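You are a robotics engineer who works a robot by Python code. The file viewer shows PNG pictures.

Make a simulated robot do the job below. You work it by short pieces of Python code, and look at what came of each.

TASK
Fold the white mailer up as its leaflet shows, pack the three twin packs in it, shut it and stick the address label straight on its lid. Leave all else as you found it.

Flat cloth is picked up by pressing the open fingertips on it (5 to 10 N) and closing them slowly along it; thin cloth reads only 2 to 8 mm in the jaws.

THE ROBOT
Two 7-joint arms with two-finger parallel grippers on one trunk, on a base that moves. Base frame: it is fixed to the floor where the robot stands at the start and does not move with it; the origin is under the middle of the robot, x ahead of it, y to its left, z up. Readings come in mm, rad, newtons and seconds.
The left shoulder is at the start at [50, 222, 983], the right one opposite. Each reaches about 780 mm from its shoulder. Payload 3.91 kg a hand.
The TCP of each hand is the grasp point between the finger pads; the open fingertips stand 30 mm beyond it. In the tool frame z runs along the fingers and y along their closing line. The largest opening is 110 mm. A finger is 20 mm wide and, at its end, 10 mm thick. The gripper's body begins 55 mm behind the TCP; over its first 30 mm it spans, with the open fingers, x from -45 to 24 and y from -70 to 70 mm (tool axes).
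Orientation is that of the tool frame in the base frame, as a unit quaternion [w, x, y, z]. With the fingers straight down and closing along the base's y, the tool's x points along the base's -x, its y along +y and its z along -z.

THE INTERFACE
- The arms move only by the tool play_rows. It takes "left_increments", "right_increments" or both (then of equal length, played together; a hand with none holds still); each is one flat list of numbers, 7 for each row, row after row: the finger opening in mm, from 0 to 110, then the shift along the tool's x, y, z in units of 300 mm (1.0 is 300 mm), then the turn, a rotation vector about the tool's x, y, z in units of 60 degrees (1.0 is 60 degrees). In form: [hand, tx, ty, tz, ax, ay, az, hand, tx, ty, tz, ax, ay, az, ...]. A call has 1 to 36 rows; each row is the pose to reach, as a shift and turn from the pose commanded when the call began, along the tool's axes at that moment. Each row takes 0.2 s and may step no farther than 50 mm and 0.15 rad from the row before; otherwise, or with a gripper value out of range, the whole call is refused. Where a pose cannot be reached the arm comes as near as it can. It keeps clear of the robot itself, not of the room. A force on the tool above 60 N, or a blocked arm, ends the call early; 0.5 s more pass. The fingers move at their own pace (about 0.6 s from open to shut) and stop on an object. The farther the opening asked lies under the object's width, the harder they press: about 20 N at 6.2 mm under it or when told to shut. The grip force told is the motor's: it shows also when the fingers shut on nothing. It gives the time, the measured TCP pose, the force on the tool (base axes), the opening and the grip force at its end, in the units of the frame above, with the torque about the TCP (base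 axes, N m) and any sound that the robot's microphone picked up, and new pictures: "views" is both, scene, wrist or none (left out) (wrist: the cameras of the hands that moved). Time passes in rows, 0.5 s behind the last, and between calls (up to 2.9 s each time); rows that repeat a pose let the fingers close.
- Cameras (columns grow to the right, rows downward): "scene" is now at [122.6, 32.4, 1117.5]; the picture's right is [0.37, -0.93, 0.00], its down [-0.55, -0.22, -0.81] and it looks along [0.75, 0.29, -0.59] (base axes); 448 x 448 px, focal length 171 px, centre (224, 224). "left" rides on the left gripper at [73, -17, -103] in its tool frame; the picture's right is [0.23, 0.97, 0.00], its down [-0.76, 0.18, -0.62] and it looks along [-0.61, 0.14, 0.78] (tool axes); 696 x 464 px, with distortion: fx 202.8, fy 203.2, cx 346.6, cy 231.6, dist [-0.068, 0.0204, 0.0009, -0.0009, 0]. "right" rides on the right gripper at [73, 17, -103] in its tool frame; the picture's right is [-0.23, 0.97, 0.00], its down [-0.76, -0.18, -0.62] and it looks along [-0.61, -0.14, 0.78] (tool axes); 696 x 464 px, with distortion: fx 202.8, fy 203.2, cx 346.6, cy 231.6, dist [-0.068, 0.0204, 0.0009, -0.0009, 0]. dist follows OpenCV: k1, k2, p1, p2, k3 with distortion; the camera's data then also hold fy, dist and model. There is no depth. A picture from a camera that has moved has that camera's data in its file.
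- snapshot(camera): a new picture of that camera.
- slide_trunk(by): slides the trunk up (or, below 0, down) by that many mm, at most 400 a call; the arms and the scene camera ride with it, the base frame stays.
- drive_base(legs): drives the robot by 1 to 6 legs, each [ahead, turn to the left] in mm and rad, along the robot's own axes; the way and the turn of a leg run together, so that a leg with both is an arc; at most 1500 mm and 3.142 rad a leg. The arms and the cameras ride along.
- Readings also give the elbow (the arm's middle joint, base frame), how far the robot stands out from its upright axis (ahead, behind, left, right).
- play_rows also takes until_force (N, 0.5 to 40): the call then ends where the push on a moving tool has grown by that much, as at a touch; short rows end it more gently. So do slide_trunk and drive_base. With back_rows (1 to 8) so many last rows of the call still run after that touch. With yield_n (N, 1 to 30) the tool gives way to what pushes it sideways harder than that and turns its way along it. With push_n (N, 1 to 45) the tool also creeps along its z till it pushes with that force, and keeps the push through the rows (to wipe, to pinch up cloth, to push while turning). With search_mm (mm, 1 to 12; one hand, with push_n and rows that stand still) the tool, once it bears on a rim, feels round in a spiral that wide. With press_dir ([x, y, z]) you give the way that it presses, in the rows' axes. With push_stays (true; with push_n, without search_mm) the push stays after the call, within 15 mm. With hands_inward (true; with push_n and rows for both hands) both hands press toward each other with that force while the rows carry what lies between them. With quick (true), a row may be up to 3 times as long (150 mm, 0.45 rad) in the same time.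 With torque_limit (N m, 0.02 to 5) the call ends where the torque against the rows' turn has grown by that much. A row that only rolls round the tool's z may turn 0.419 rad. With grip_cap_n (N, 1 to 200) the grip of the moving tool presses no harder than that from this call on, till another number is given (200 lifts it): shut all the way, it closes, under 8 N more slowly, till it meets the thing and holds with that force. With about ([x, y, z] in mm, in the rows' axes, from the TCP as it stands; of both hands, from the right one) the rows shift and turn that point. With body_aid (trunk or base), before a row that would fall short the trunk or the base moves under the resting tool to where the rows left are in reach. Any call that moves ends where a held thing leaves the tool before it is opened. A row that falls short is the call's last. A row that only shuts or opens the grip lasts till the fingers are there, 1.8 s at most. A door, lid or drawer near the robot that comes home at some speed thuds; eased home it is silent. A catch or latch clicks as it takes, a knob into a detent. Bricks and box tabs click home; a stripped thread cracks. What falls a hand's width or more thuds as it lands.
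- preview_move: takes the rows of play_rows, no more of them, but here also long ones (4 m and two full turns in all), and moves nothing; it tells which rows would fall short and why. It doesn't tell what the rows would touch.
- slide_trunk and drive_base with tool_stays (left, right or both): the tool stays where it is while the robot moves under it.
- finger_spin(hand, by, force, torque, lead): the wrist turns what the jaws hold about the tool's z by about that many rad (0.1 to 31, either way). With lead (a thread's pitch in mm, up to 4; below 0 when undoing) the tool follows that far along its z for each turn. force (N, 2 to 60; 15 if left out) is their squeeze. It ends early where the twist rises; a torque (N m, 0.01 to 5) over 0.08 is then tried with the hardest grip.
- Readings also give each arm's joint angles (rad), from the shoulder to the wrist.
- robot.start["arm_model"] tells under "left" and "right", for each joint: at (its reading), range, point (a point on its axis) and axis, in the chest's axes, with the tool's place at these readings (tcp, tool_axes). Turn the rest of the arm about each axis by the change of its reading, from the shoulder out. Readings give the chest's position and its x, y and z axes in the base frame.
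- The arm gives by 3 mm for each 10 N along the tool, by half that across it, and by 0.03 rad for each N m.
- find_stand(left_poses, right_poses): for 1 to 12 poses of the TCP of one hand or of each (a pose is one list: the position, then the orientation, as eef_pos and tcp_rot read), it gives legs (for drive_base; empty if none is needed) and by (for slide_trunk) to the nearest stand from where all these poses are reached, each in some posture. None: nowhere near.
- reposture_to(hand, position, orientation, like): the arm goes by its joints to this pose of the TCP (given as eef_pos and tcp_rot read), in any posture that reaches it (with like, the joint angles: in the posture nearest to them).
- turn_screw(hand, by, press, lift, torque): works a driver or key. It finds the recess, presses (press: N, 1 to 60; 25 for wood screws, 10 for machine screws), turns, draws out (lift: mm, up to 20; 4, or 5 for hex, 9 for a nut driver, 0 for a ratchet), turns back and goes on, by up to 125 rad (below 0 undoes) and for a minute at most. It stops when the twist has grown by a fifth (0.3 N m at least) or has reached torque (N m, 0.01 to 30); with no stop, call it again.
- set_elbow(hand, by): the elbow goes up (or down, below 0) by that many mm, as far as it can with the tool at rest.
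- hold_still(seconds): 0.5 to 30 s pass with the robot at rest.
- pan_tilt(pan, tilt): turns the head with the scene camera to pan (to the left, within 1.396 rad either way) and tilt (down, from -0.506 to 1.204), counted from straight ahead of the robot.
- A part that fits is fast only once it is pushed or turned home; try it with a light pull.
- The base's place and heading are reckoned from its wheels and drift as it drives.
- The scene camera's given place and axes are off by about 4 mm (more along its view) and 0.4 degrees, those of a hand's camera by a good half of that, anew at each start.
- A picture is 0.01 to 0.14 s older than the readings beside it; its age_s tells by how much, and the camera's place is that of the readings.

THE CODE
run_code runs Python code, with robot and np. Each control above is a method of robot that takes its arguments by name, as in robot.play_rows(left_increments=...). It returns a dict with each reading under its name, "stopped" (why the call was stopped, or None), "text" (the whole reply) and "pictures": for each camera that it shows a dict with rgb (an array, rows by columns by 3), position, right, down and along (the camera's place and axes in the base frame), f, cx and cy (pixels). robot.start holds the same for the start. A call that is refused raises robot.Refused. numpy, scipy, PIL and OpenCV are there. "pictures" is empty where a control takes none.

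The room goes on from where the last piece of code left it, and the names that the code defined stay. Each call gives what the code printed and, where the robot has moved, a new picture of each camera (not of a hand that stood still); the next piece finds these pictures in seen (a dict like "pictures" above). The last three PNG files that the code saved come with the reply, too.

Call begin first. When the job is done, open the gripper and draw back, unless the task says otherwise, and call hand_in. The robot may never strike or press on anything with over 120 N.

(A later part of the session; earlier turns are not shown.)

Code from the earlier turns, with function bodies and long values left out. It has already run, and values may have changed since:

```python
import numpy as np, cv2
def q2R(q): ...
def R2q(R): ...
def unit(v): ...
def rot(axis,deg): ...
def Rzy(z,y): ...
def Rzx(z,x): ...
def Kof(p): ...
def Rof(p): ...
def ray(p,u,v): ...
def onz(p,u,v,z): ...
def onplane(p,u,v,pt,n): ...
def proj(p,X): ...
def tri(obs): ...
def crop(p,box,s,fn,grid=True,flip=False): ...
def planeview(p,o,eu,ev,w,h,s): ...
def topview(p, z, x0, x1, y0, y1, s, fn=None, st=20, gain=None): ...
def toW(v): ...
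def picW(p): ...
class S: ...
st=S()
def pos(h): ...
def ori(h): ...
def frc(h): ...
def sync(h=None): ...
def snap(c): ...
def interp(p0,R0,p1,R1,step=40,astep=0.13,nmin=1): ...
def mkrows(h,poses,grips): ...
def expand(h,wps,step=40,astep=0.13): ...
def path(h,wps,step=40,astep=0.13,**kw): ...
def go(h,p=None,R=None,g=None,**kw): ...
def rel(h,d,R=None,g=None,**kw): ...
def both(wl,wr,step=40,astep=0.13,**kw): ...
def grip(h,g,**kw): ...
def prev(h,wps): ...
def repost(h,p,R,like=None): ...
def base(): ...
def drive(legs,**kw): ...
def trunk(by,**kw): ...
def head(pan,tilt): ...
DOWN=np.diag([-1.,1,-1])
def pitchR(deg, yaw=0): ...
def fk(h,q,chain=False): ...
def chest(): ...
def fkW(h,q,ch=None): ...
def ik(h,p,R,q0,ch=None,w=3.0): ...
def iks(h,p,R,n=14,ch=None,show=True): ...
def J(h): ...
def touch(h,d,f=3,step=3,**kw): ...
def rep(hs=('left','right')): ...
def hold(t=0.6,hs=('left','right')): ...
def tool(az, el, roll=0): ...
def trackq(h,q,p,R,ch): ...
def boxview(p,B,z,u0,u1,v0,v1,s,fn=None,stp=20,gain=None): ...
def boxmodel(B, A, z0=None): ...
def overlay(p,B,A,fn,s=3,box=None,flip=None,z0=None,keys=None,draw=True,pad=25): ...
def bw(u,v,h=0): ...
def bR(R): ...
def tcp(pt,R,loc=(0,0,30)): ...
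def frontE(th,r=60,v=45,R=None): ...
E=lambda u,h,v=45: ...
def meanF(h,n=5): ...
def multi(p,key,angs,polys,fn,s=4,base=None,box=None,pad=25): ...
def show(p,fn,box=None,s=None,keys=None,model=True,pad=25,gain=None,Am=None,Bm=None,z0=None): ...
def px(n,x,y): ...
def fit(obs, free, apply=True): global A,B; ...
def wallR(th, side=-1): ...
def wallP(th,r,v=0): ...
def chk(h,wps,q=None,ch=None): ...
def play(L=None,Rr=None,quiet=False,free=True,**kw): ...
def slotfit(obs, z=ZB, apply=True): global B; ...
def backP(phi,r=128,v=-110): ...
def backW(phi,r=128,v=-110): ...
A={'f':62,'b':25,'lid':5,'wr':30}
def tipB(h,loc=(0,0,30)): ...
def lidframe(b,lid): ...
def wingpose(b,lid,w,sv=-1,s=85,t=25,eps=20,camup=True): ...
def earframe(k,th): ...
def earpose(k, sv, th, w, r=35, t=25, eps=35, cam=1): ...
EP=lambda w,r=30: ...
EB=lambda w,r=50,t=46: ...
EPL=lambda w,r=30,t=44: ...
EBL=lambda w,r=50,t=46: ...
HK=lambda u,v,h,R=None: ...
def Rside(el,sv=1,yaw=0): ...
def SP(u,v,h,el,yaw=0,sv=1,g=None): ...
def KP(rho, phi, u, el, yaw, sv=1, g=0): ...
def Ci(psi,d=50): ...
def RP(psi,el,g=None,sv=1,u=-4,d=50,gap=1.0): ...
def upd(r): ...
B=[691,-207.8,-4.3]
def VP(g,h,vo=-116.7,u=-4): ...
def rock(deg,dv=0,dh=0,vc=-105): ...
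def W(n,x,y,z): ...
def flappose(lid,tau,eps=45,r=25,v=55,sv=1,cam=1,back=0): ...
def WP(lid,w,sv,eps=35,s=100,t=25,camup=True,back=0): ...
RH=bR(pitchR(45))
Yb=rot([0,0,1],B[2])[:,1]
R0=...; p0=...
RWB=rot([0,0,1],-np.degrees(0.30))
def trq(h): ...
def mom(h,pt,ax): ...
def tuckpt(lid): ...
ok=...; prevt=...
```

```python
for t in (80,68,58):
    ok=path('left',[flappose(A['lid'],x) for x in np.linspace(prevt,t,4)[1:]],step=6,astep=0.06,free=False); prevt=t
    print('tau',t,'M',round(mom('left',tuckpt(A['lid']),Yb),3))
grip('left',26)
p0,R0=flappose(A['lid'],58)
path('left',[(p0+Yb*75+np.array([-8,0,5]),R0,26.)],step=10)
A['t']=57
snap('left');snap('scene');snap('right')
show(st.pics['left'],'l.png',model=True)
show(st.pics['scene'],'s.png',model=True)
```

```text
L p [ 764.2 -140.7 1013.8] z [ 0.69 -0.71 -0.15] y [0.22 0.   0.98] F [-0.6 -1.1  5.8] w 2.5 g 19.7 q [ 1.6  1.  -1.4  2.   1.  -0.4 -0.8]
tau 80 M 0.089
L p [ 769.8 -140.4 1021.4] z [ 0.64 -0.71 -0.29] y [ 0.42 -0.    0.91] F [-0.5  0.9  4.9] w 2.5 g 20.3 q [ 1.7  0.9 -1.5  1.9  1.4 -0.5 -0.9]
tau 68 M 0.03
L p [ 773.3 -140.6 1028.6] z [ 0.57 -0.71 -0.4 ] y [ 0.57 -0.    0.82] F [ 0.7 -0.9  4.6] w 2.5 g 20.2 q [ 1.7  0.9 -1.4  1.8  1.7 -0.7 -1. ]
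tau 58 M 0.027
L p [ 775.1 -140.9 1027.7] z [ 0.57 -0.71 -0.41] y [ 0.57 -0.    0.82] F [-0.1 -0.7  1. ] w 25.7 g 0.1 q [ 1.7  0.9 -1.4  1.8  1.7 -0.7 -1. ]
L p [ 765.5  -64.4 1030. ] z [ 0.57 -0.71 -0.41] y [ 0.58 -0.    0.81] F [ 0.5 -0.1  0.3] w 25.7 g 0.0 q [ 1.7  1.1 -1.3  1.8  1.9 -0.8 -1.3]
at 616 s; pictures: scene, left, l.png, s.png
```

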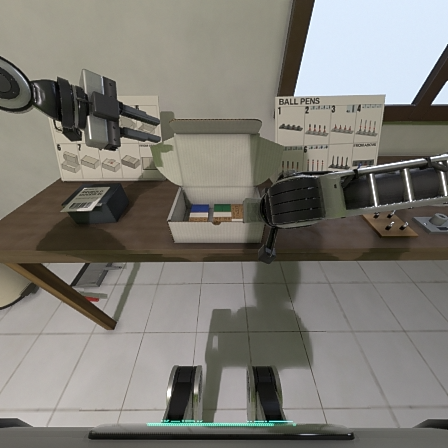

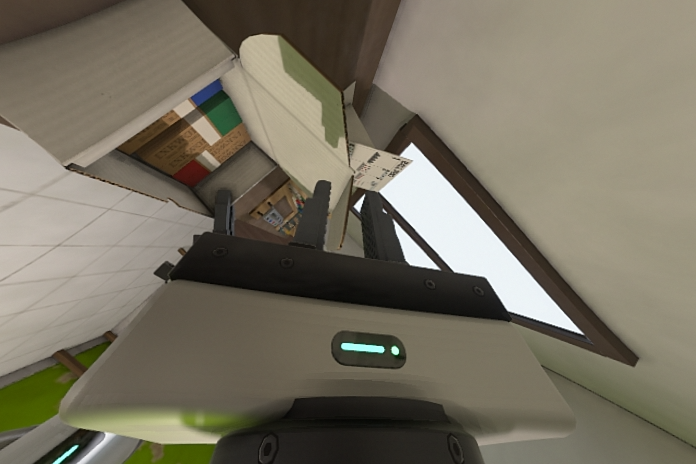

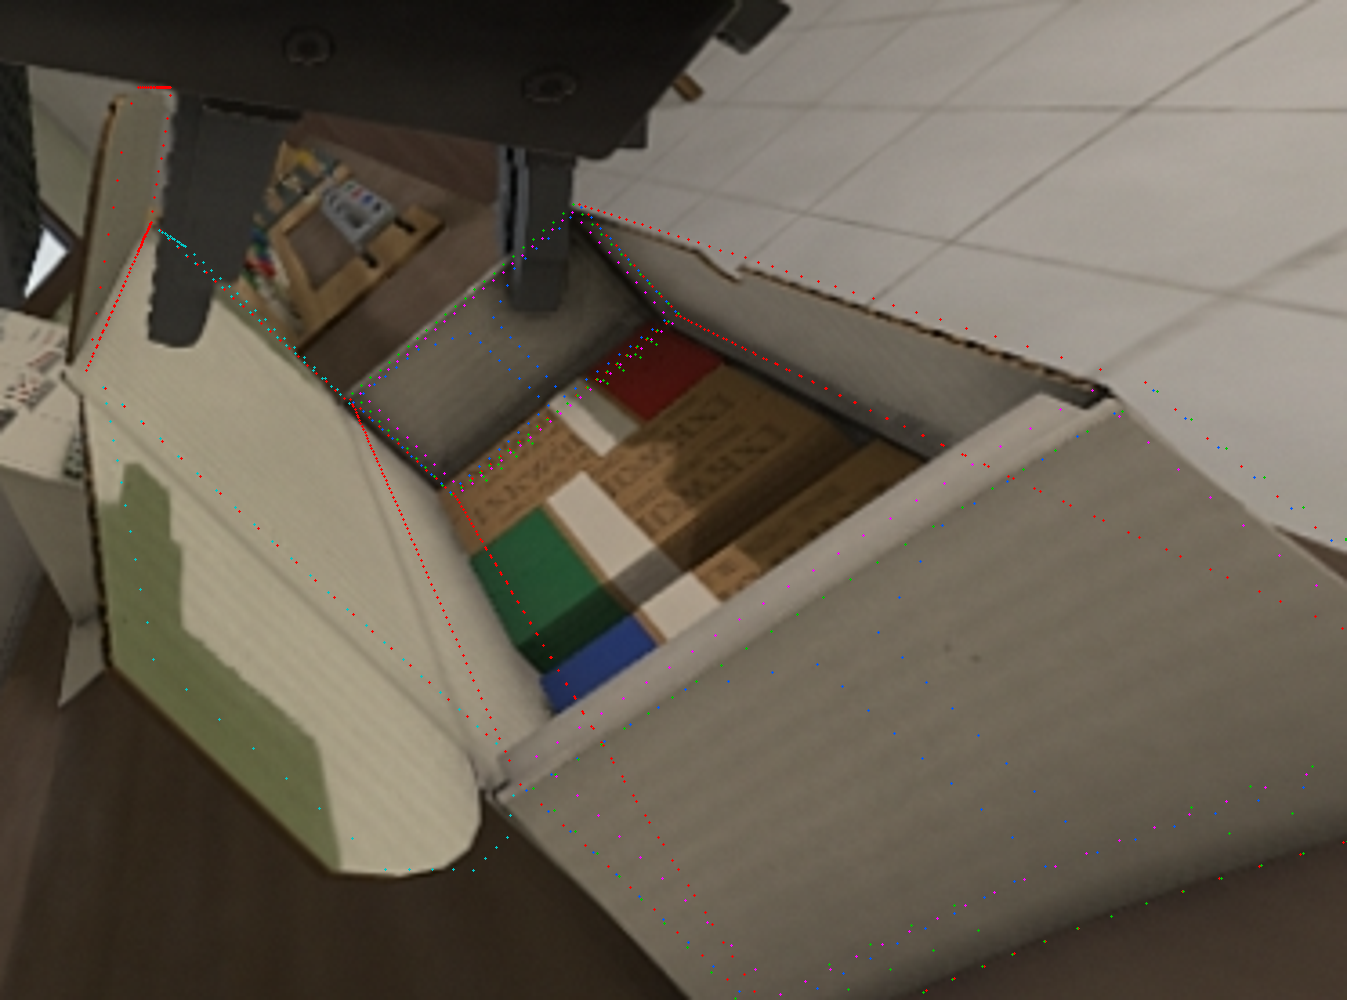

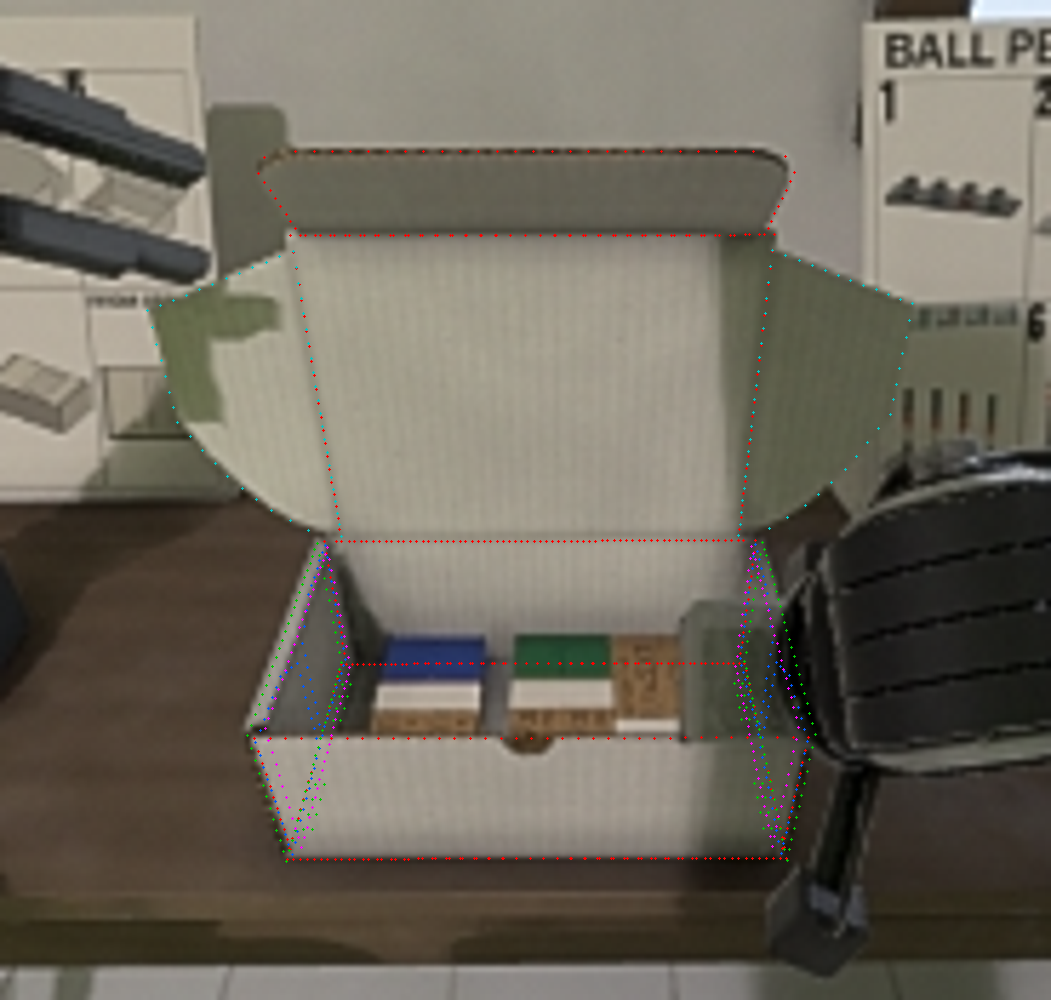

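```python
def WP(lid,w,sv,eps=35,s=92,t=25,back=0,g=None):
    p,R=wingpose(A['b'],lid,w,sv,s,t,eps,False); return (p-R[:,2]*back,R) if g is None else (p-R[:,2]*back,R,float(g))
grip('right',34)
path('right',[(tcp(bw(-30,-111.3,90),RH),RH,34.),(tcp(bw(-55,-115,130),RH),RH,34.),([640,-410,990],pitchR(65),34.)],step=20,astep=0.1)
pr,Rr0=WP(A['lid'],-8,-1,back=85); pl,Rl0=WP(A['lid'],0,1,back=85)
path('right',[([690,-450,1015],rot([0,0,1],60)@DOWN,34.),(pr+[-90,0,0],Rr0,34.),(pr,Rr0,34.)],step=25,astep=0.11)
path('left',[(pl+[-70,10,10],Rl0,34.),(pl,Rl0,34.)],step=25,astep=0.11)
snap('left');snap('scene');snap('right')
show(st.pics['left'],'l.png',model=True)
show(st.pics['right'],'r.png',model=True)
show(st.pics['scene'],'s.png',model=True)
```

```text
R p [ 679.  -328.2  857.9] z [ 0.71 -0.01 -0.71] y [ 0.01  1.   -0.  ] F [-0.4  0.3 -0.1] w 34.1 g 0.1 q [ 1.7  0.6 -1.8  2.3  0.8 -1.5  1.7]
R p [ 639.  -409.8  989.9] z [ 0.42  0.01 -0.91] y [-0.01  1.    0.  ] F [-0.5  0.1  0.1] w 34.1 g 0.1 q [ 2.   0.9 -1.4  2.1  1.6 -1.7  1.2]
!! off target right 14.7 0.003
R p [ 811.9 -437.3 1015.7] z [-0.14  0.81 -0.57] y [-0.99 -0.13  0.06] F [-1.   0.4  0. ] w 34.1 g 0.1 q [ 1.8  0.3 -1.3  0.2  2.3 -2.  -1.5]
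   >> right hand out of reach, approached as far as the arm can: row 26 (row 26: joint 6 at its end (1 is at the shoulder); short by 12.0 mm and 0.0 rad)
L p [ 812.1    5.1 1014.7] z [-0.04 -0.82 -0.57] y [ 1.   -0.   -0.06] F [-0.2 -0.4  0.3] w 33.6 g 0.1 q [ 1.7  0.6 -1.3  0.6  2.4 -1.8 -1.3]
at 628 s; pictures: scene, right, left, l.png, r.png, s.png
```

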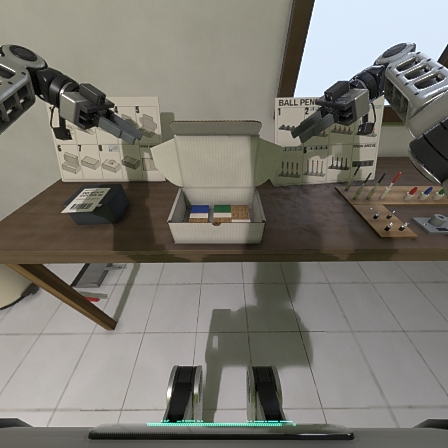

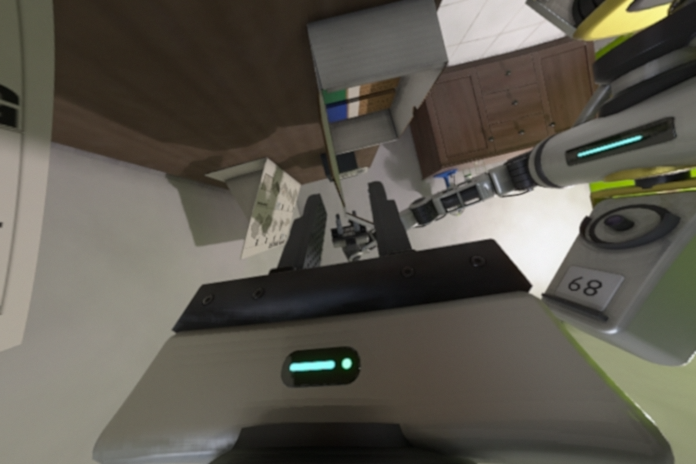

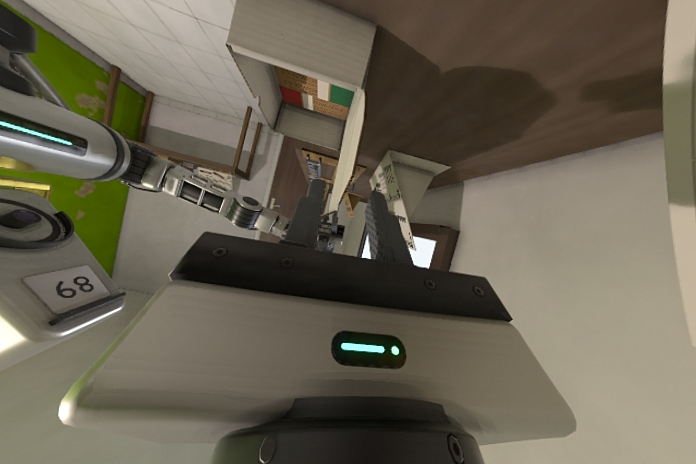

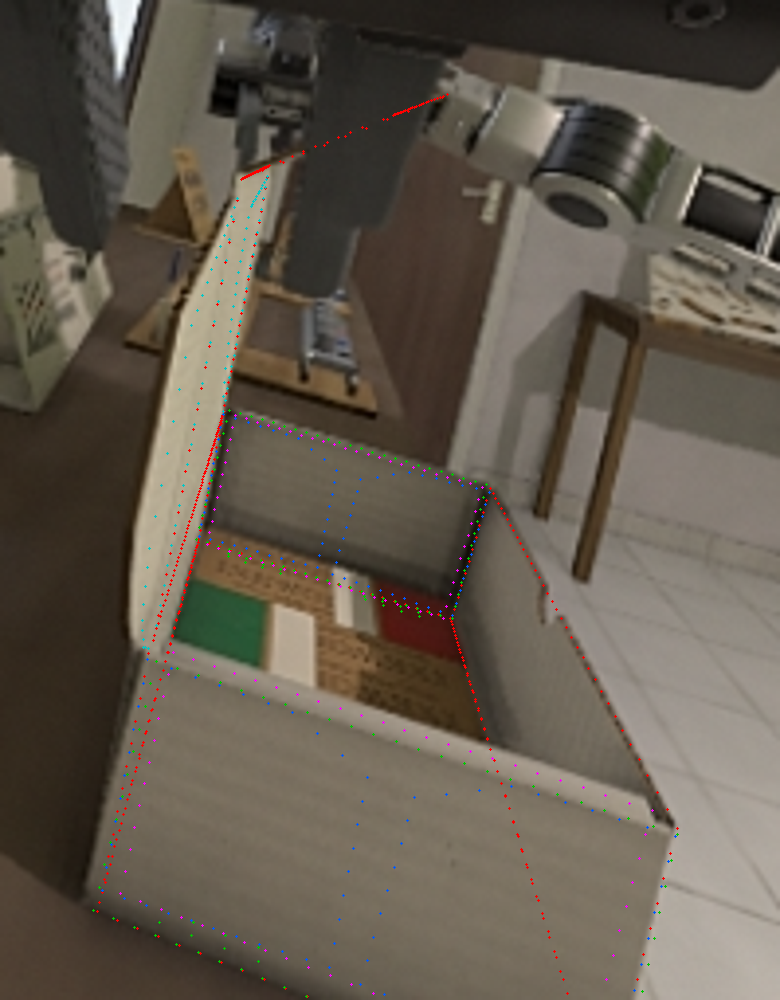

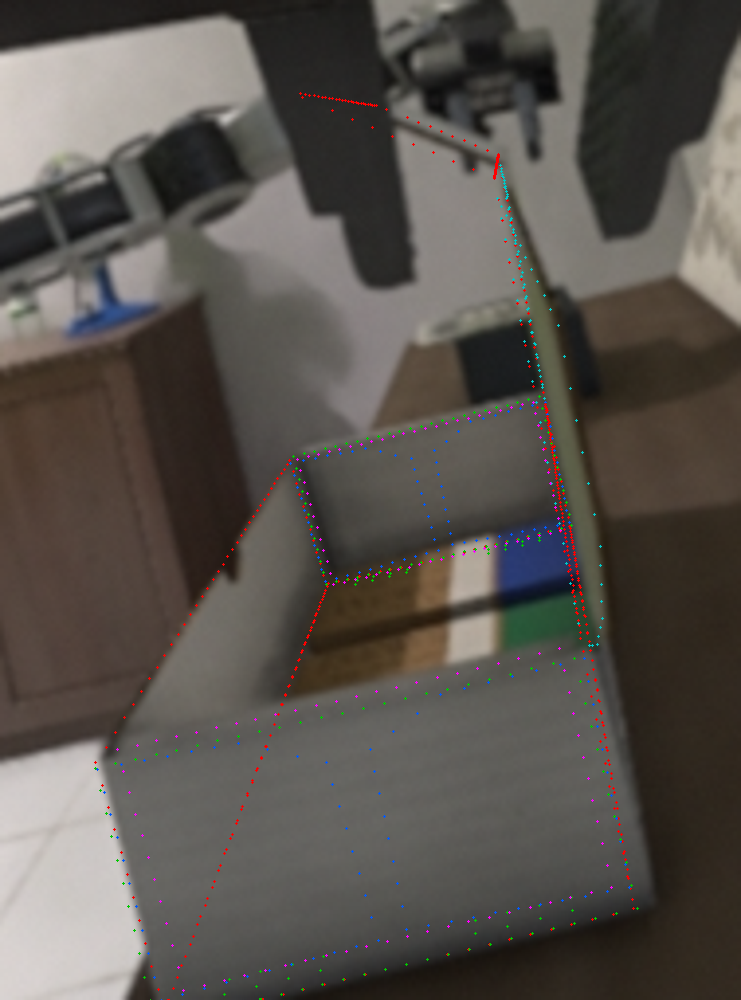

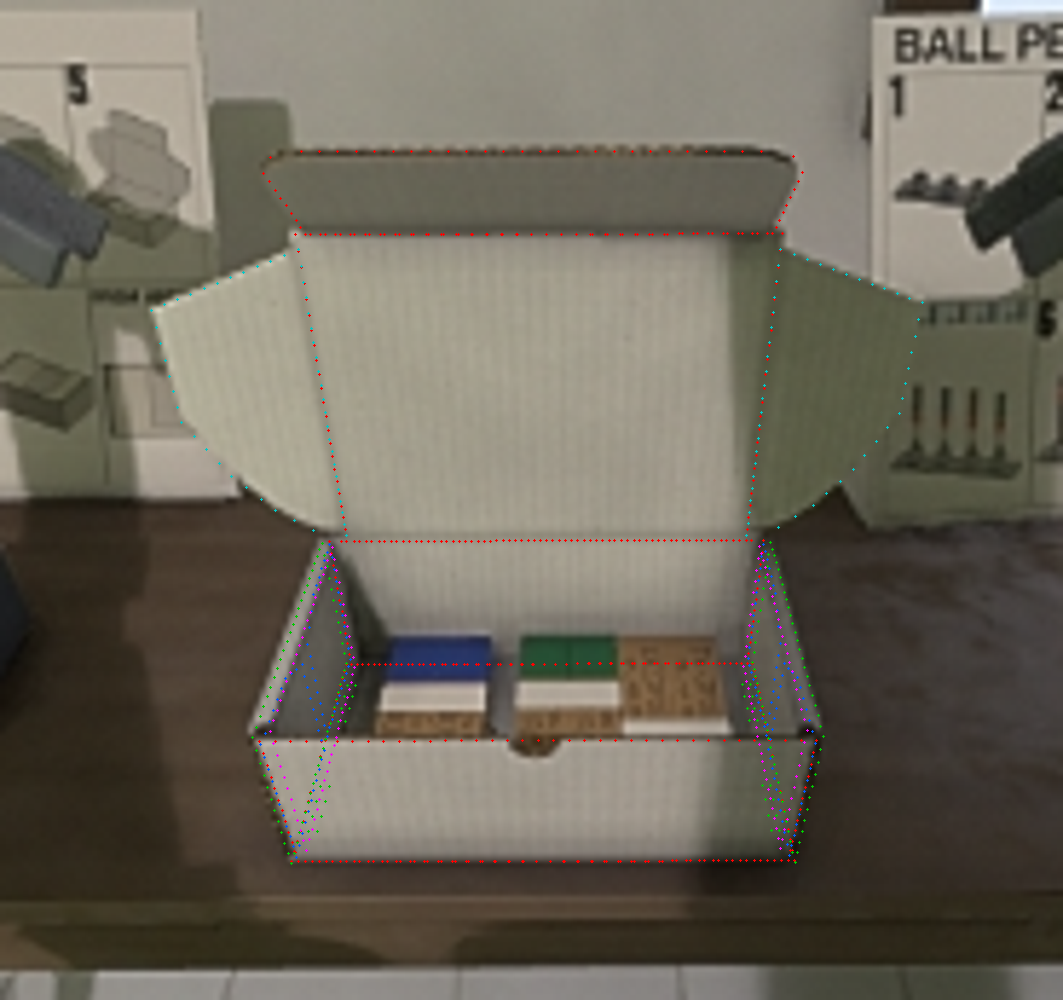

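```python
B[:]=[726.5,-216.5,-0.3]
L0=A['lid']
sync('right')
for h,sv,w0 in (('left',1,0),('right',-1,-8)):
    print(h)
    prev(h,[WP(L0,w0,sv)]+[WP(L0,w,sv) for w in (20,40,60,80,93)]+[WP(l,93,sv) for l in (10,20,30,35,40,45,50)])
```

```text
left
every row is in reach
right
every row is in reach
at 628 s; pictures: scene
```

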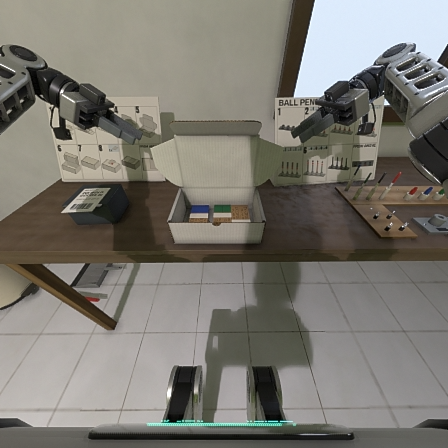

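```python
ok=both([WP(L0,0,1,back=68,g=34),WP(L0,0,1,back=0,g=34)],[WP(L0,-8,-1,back=68,g=34),WP(L0,-8,-1,back=0,g=34)],step=6,until_force=3)
print(ok)
snap('left');snap('right')
show(st.pics['left'],'l.png',model=True)
show(st.pics['right'],'r.png',model=True)
```

```text
!! off target left 67.8 0.002
!! off target right 75.8 0.006
L p [ 812.7   -9.9 1005.4] z [-0.04 -0.82 -0.57] y [ 1.   -0.   -0.06] F [0.5 0.3 0.9] w 33.6 g 0.1 q [ 1.7  0.6 -1.3  0.7  2.4 -1.7 -1.2]
R p [ 817.4 -430.1 1009.6] z [-0.14  0.81 -0.57] y [-0.99 -0.13  0.06] F [0.5 0.2 0.4] w 34.1 g 0.0 q [ 1.7  0.3 -1.2  0.2  2.2 -2.  -1.5]
   >> right hand out of reach, approached as far as the arm can: row 3 (row 3: the arm is stretched; short by 7.0 mm and 0.0 rad)
False
at 629 s; pictures: scene, right, left, l.png, r.png
```

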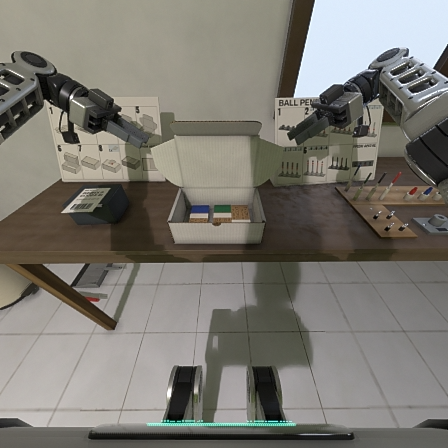

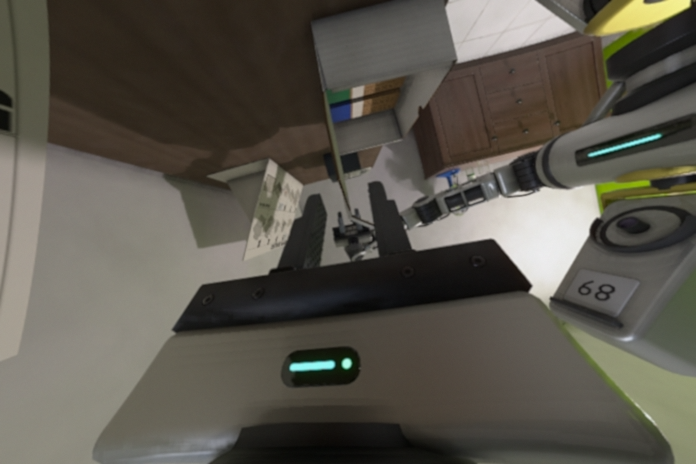

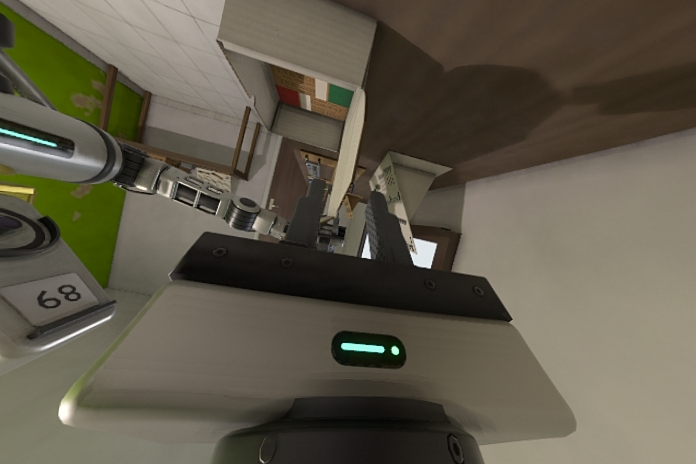

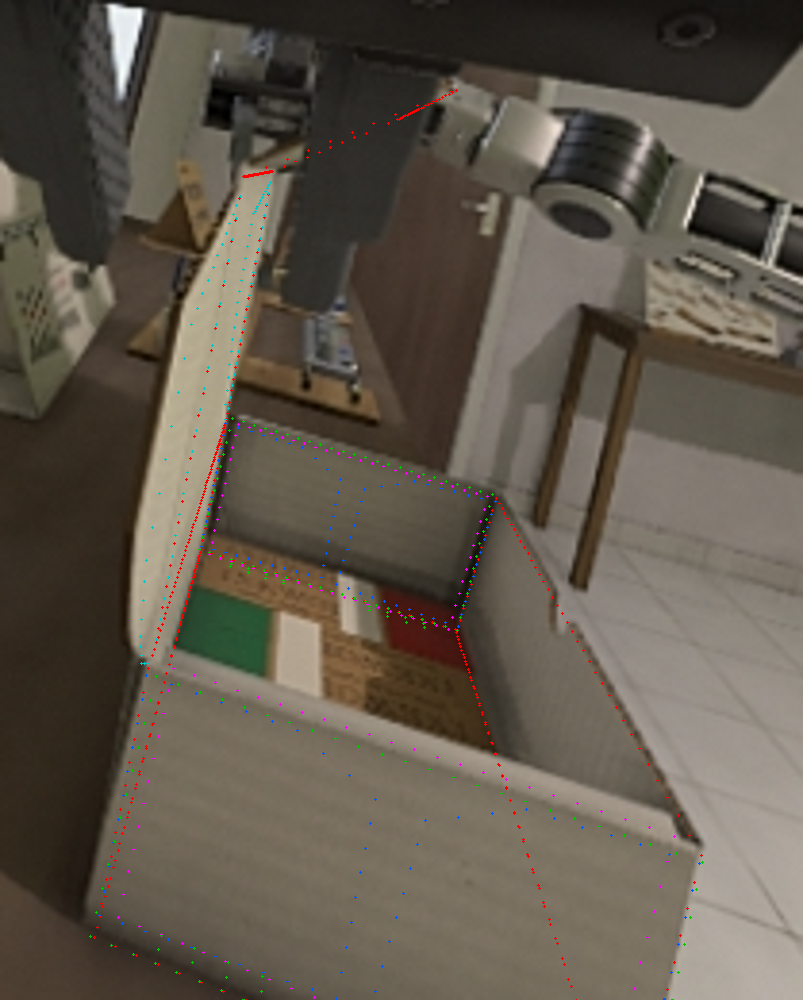

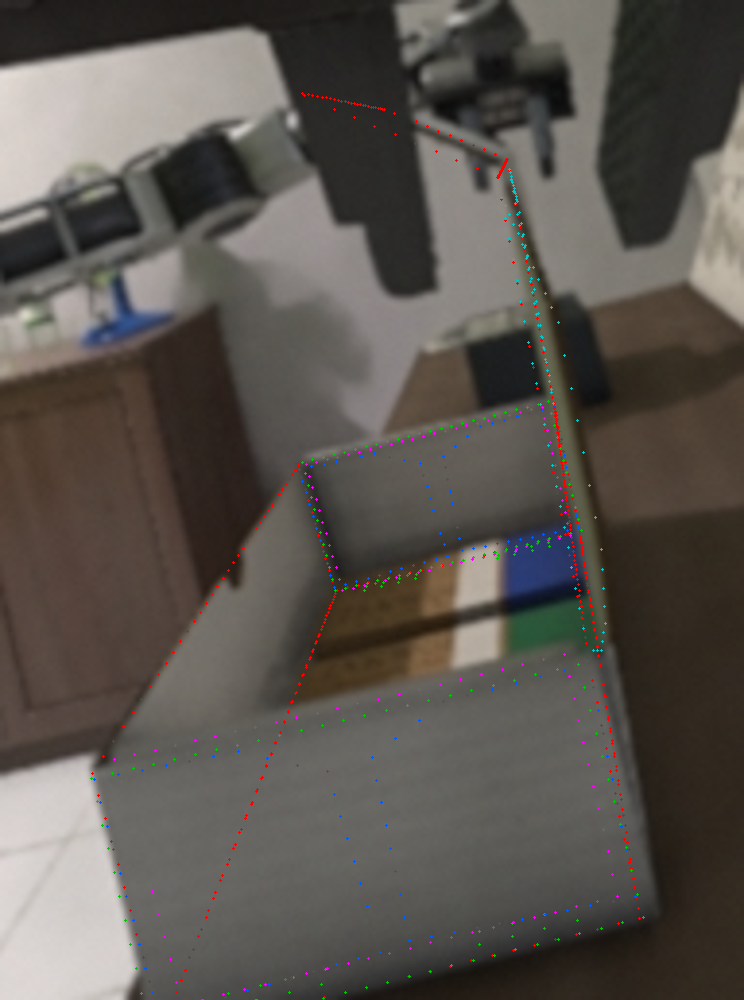

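```python
sync()
ok=path('right',[WP(L0,-4,-1,back=55,g=34),WP(L0,-4,-1,back=0,g=34)],step=7,until_force=3)
print(ok)
ok=path('left',[WP(L0,-1,1,back=60,g=34),WP(L0,-1,1,back=0,g=34)],step=7,until_force=3)
print(ok)
snap('left');snap('right');snap('scene')
show(st.pics['left'],'l.png',model=True)
show(st.pics['right'],'r.png',model=True)
show(st.pics['scene'],'s.png',model=True)
```

```text
R p [ 811.9 -367.7  965.2] z [-0.09  0.82 -0.57] y [-1.   -0.07  0.06] F [0.2 0.3 0.4] w 34.1 g 0.0 q [ 1.6  0.5 -1.2  0.8  2.2 -1.6 -1.2]
True
L p [808.8 -65.3 965.7] z [-0.06 -0.82 -0.58] y [ 1.   -0.03 -0.06] F [ 0.1 -0.8 -0.2] w 33.6 g 0.0 q [ 1.6  0.6 -1.3  0.9  2.3 -1.5 -1.2]
True
at 636 s; pictures: scene, right, left, l.png, r.png, s.png
```

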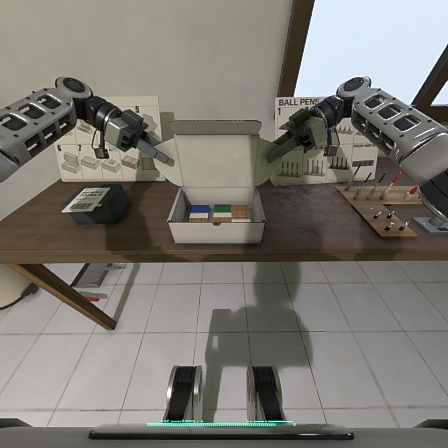

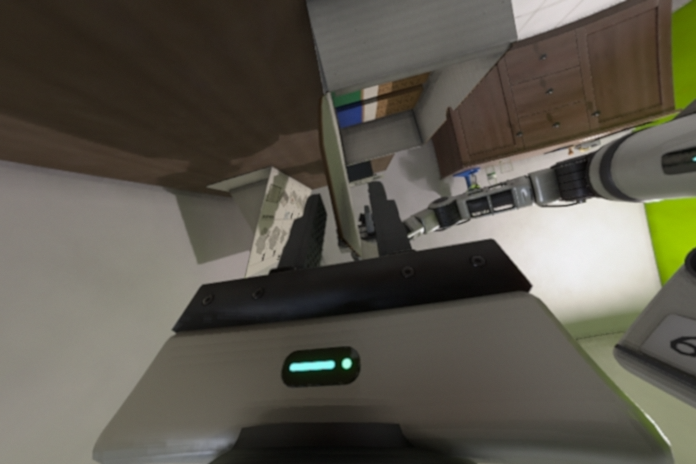

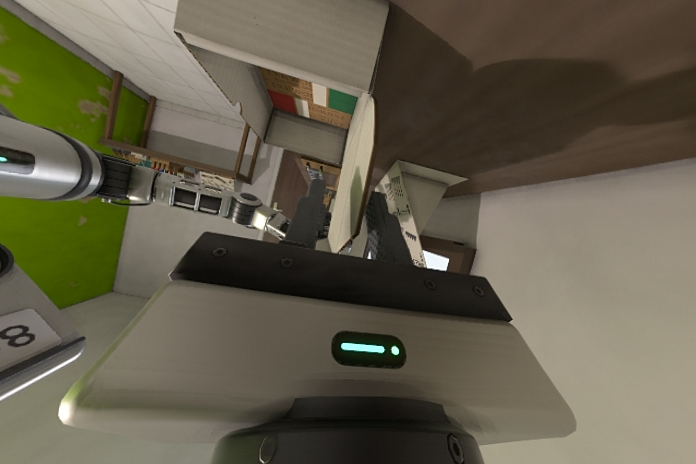

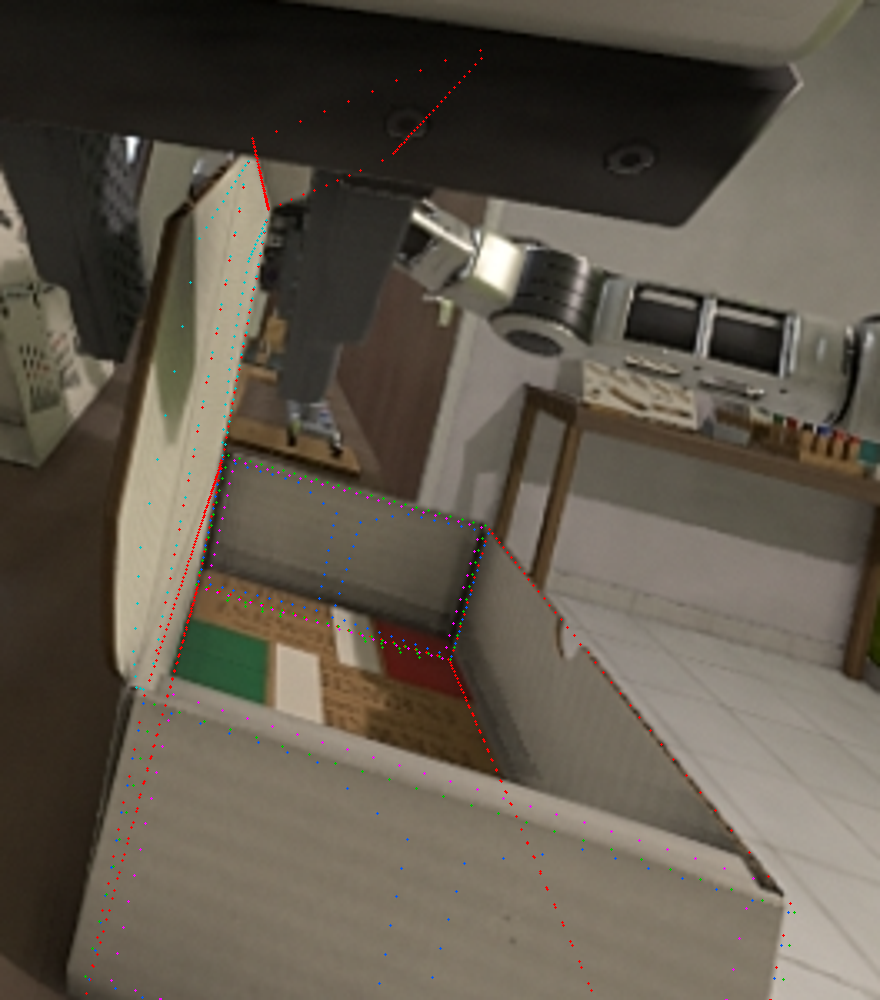

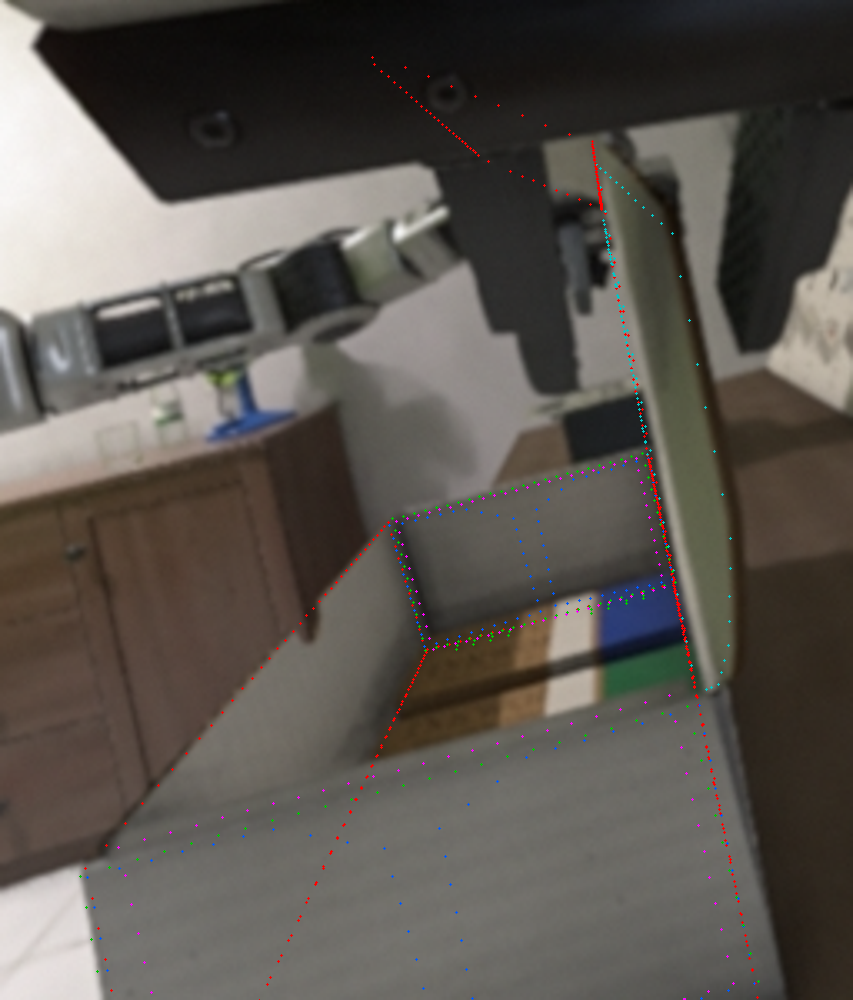

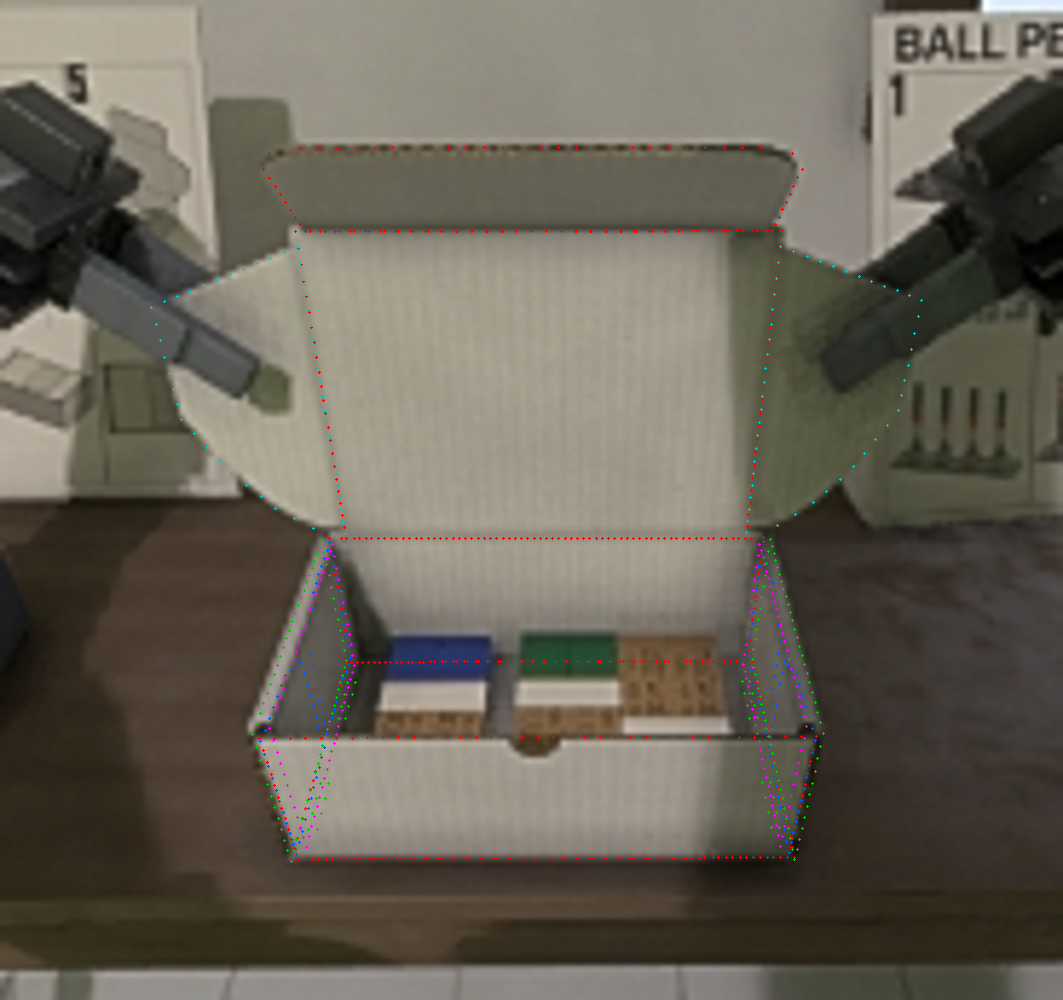

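```python
both([WP(L0,-1,1,g=0)],[WP(L0,-4,-1,g=0)],free=False)
hold(1.2)
pw=0
for w in (15,35,55):
    ws=np.linspace(pw,w,int((w-pw)/5)+1)[1:]
    ok=both([WP(L0,x,1) for x in ws],[WP(L0,x,-1) for x in ws],step=6,astep=0.06,free=False); pw=w
    print('w',w,ok)
    if not ok or max(np.linalg.norm(frc('left')),np.linalg.norm(frc('right')))>12: break
A['wl']=A['wr']=pw
snap('left');snap('right');snap('scene')
show(st.pics['left'],'l.png',model=True)
show(st.pics['right'],'r.png',model=True)
show(st.pics['scene'],'s.png',model=True)
```

```text
L p [808.5 -66.2 965.2] z [-0.05 -0.82 -0.57] y [ 1.   -0.02 -0.06] F [-0.1  0.   0.1] w 2.5 g 20.3 q [ 1.6  0.6 -1.3  0.9  2.3 -1.5 -1.2]
R p [ 813.5 -368.4  965.8] z [-0.08  0.82 -0.57] y [-1.   -0.06  0.06] F [-0.7  0.6 -0.6] w 2.6 g 19.7 q [ 1.6  0.5 -1.2  0.8  2.2 -1.6 -1.2]
L p [808.5 -66.2 965.2] z [-0.05 -0.82 -0.57] y [ 1.   -0.02 -0.06] F [ 0.2 -0.4  0.1] w 2.5 g 19.9 q [ 1.6  0.6 -1.3  0.9  2.3 -1.5 -1.2]
R p [ 813.6 -368.4  965.8] z [-0.08  0.82 -0.57] y [-1.   -0.06  0.06] F [0.5 1.2 0.1] w 2.6 g 20.3 q [ 1.6  0.5 -1.2  0.8  2.2 -1.6 -1.2]
L p [796.3 -68.4 966.8] z [ 0.17 -0.79 -0.58] y [ 0.97  0.25 -0.06] F [-0.9  2.6 -1.4] w 2.5 g 20.4 q [ 1.6  0.8 -1.4  1.3  2.3 -1.2 -0.9]
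R p [ 798.4 -367.   966.3] z [ 0.19  0.79 -0.58] y [-0.96  0.27  0.05] F [ 0.2 -2.3  0.3] w 2.6 g 20.1 q [ 1.6  0.8 -1.3  1.3  2.2 -1.2 -0.8]
w 15 True
L p [780.5 -75.6 969.5] z [ 0.43 -0.68 -0.6 ] y [ 0.82  0.56 -0.05] F [ 0.4  0.2 -2.5] w 2.5 g 20.4 q [ 1.7  1.  -1.5  1.7  2.  -0.9 -0.3]
R p [ 781.  -359.8  968.1] z [ 0.44  0.67 -0.59] y [-0.82  0.58  0.05] F [ 0.5 -1.2  1. ] w 2.6 g 20.0 q [ 1.7  0.9 -1.4  1.7  1.9 -0.9 -0.2]
w 35 True
L p [770.5 -86.8 968.4] z [ 0.63 -0.47 -0.61] y [ 0.58  0.82 -0.04] F [-0.6  1.3 -0.6] w 2.5 g 19.8 q [ 1.9  1.  -1.7  1.9  1.5 -0.8  0.5]
R p [ 771.2 -349.6  968.3] z [ 0.64  0.47 -0.61] y [-0.57  0.82  0.04] F [ 0.3 -2.3  1. ] w 2.6 g 20.1 q [ 1.8  0.9 -1.6  1.9  1.4 -0.9  0.6]
w 55 True
at 644 s; pictures: scene, right, left, l.png, r.png, s.png
```

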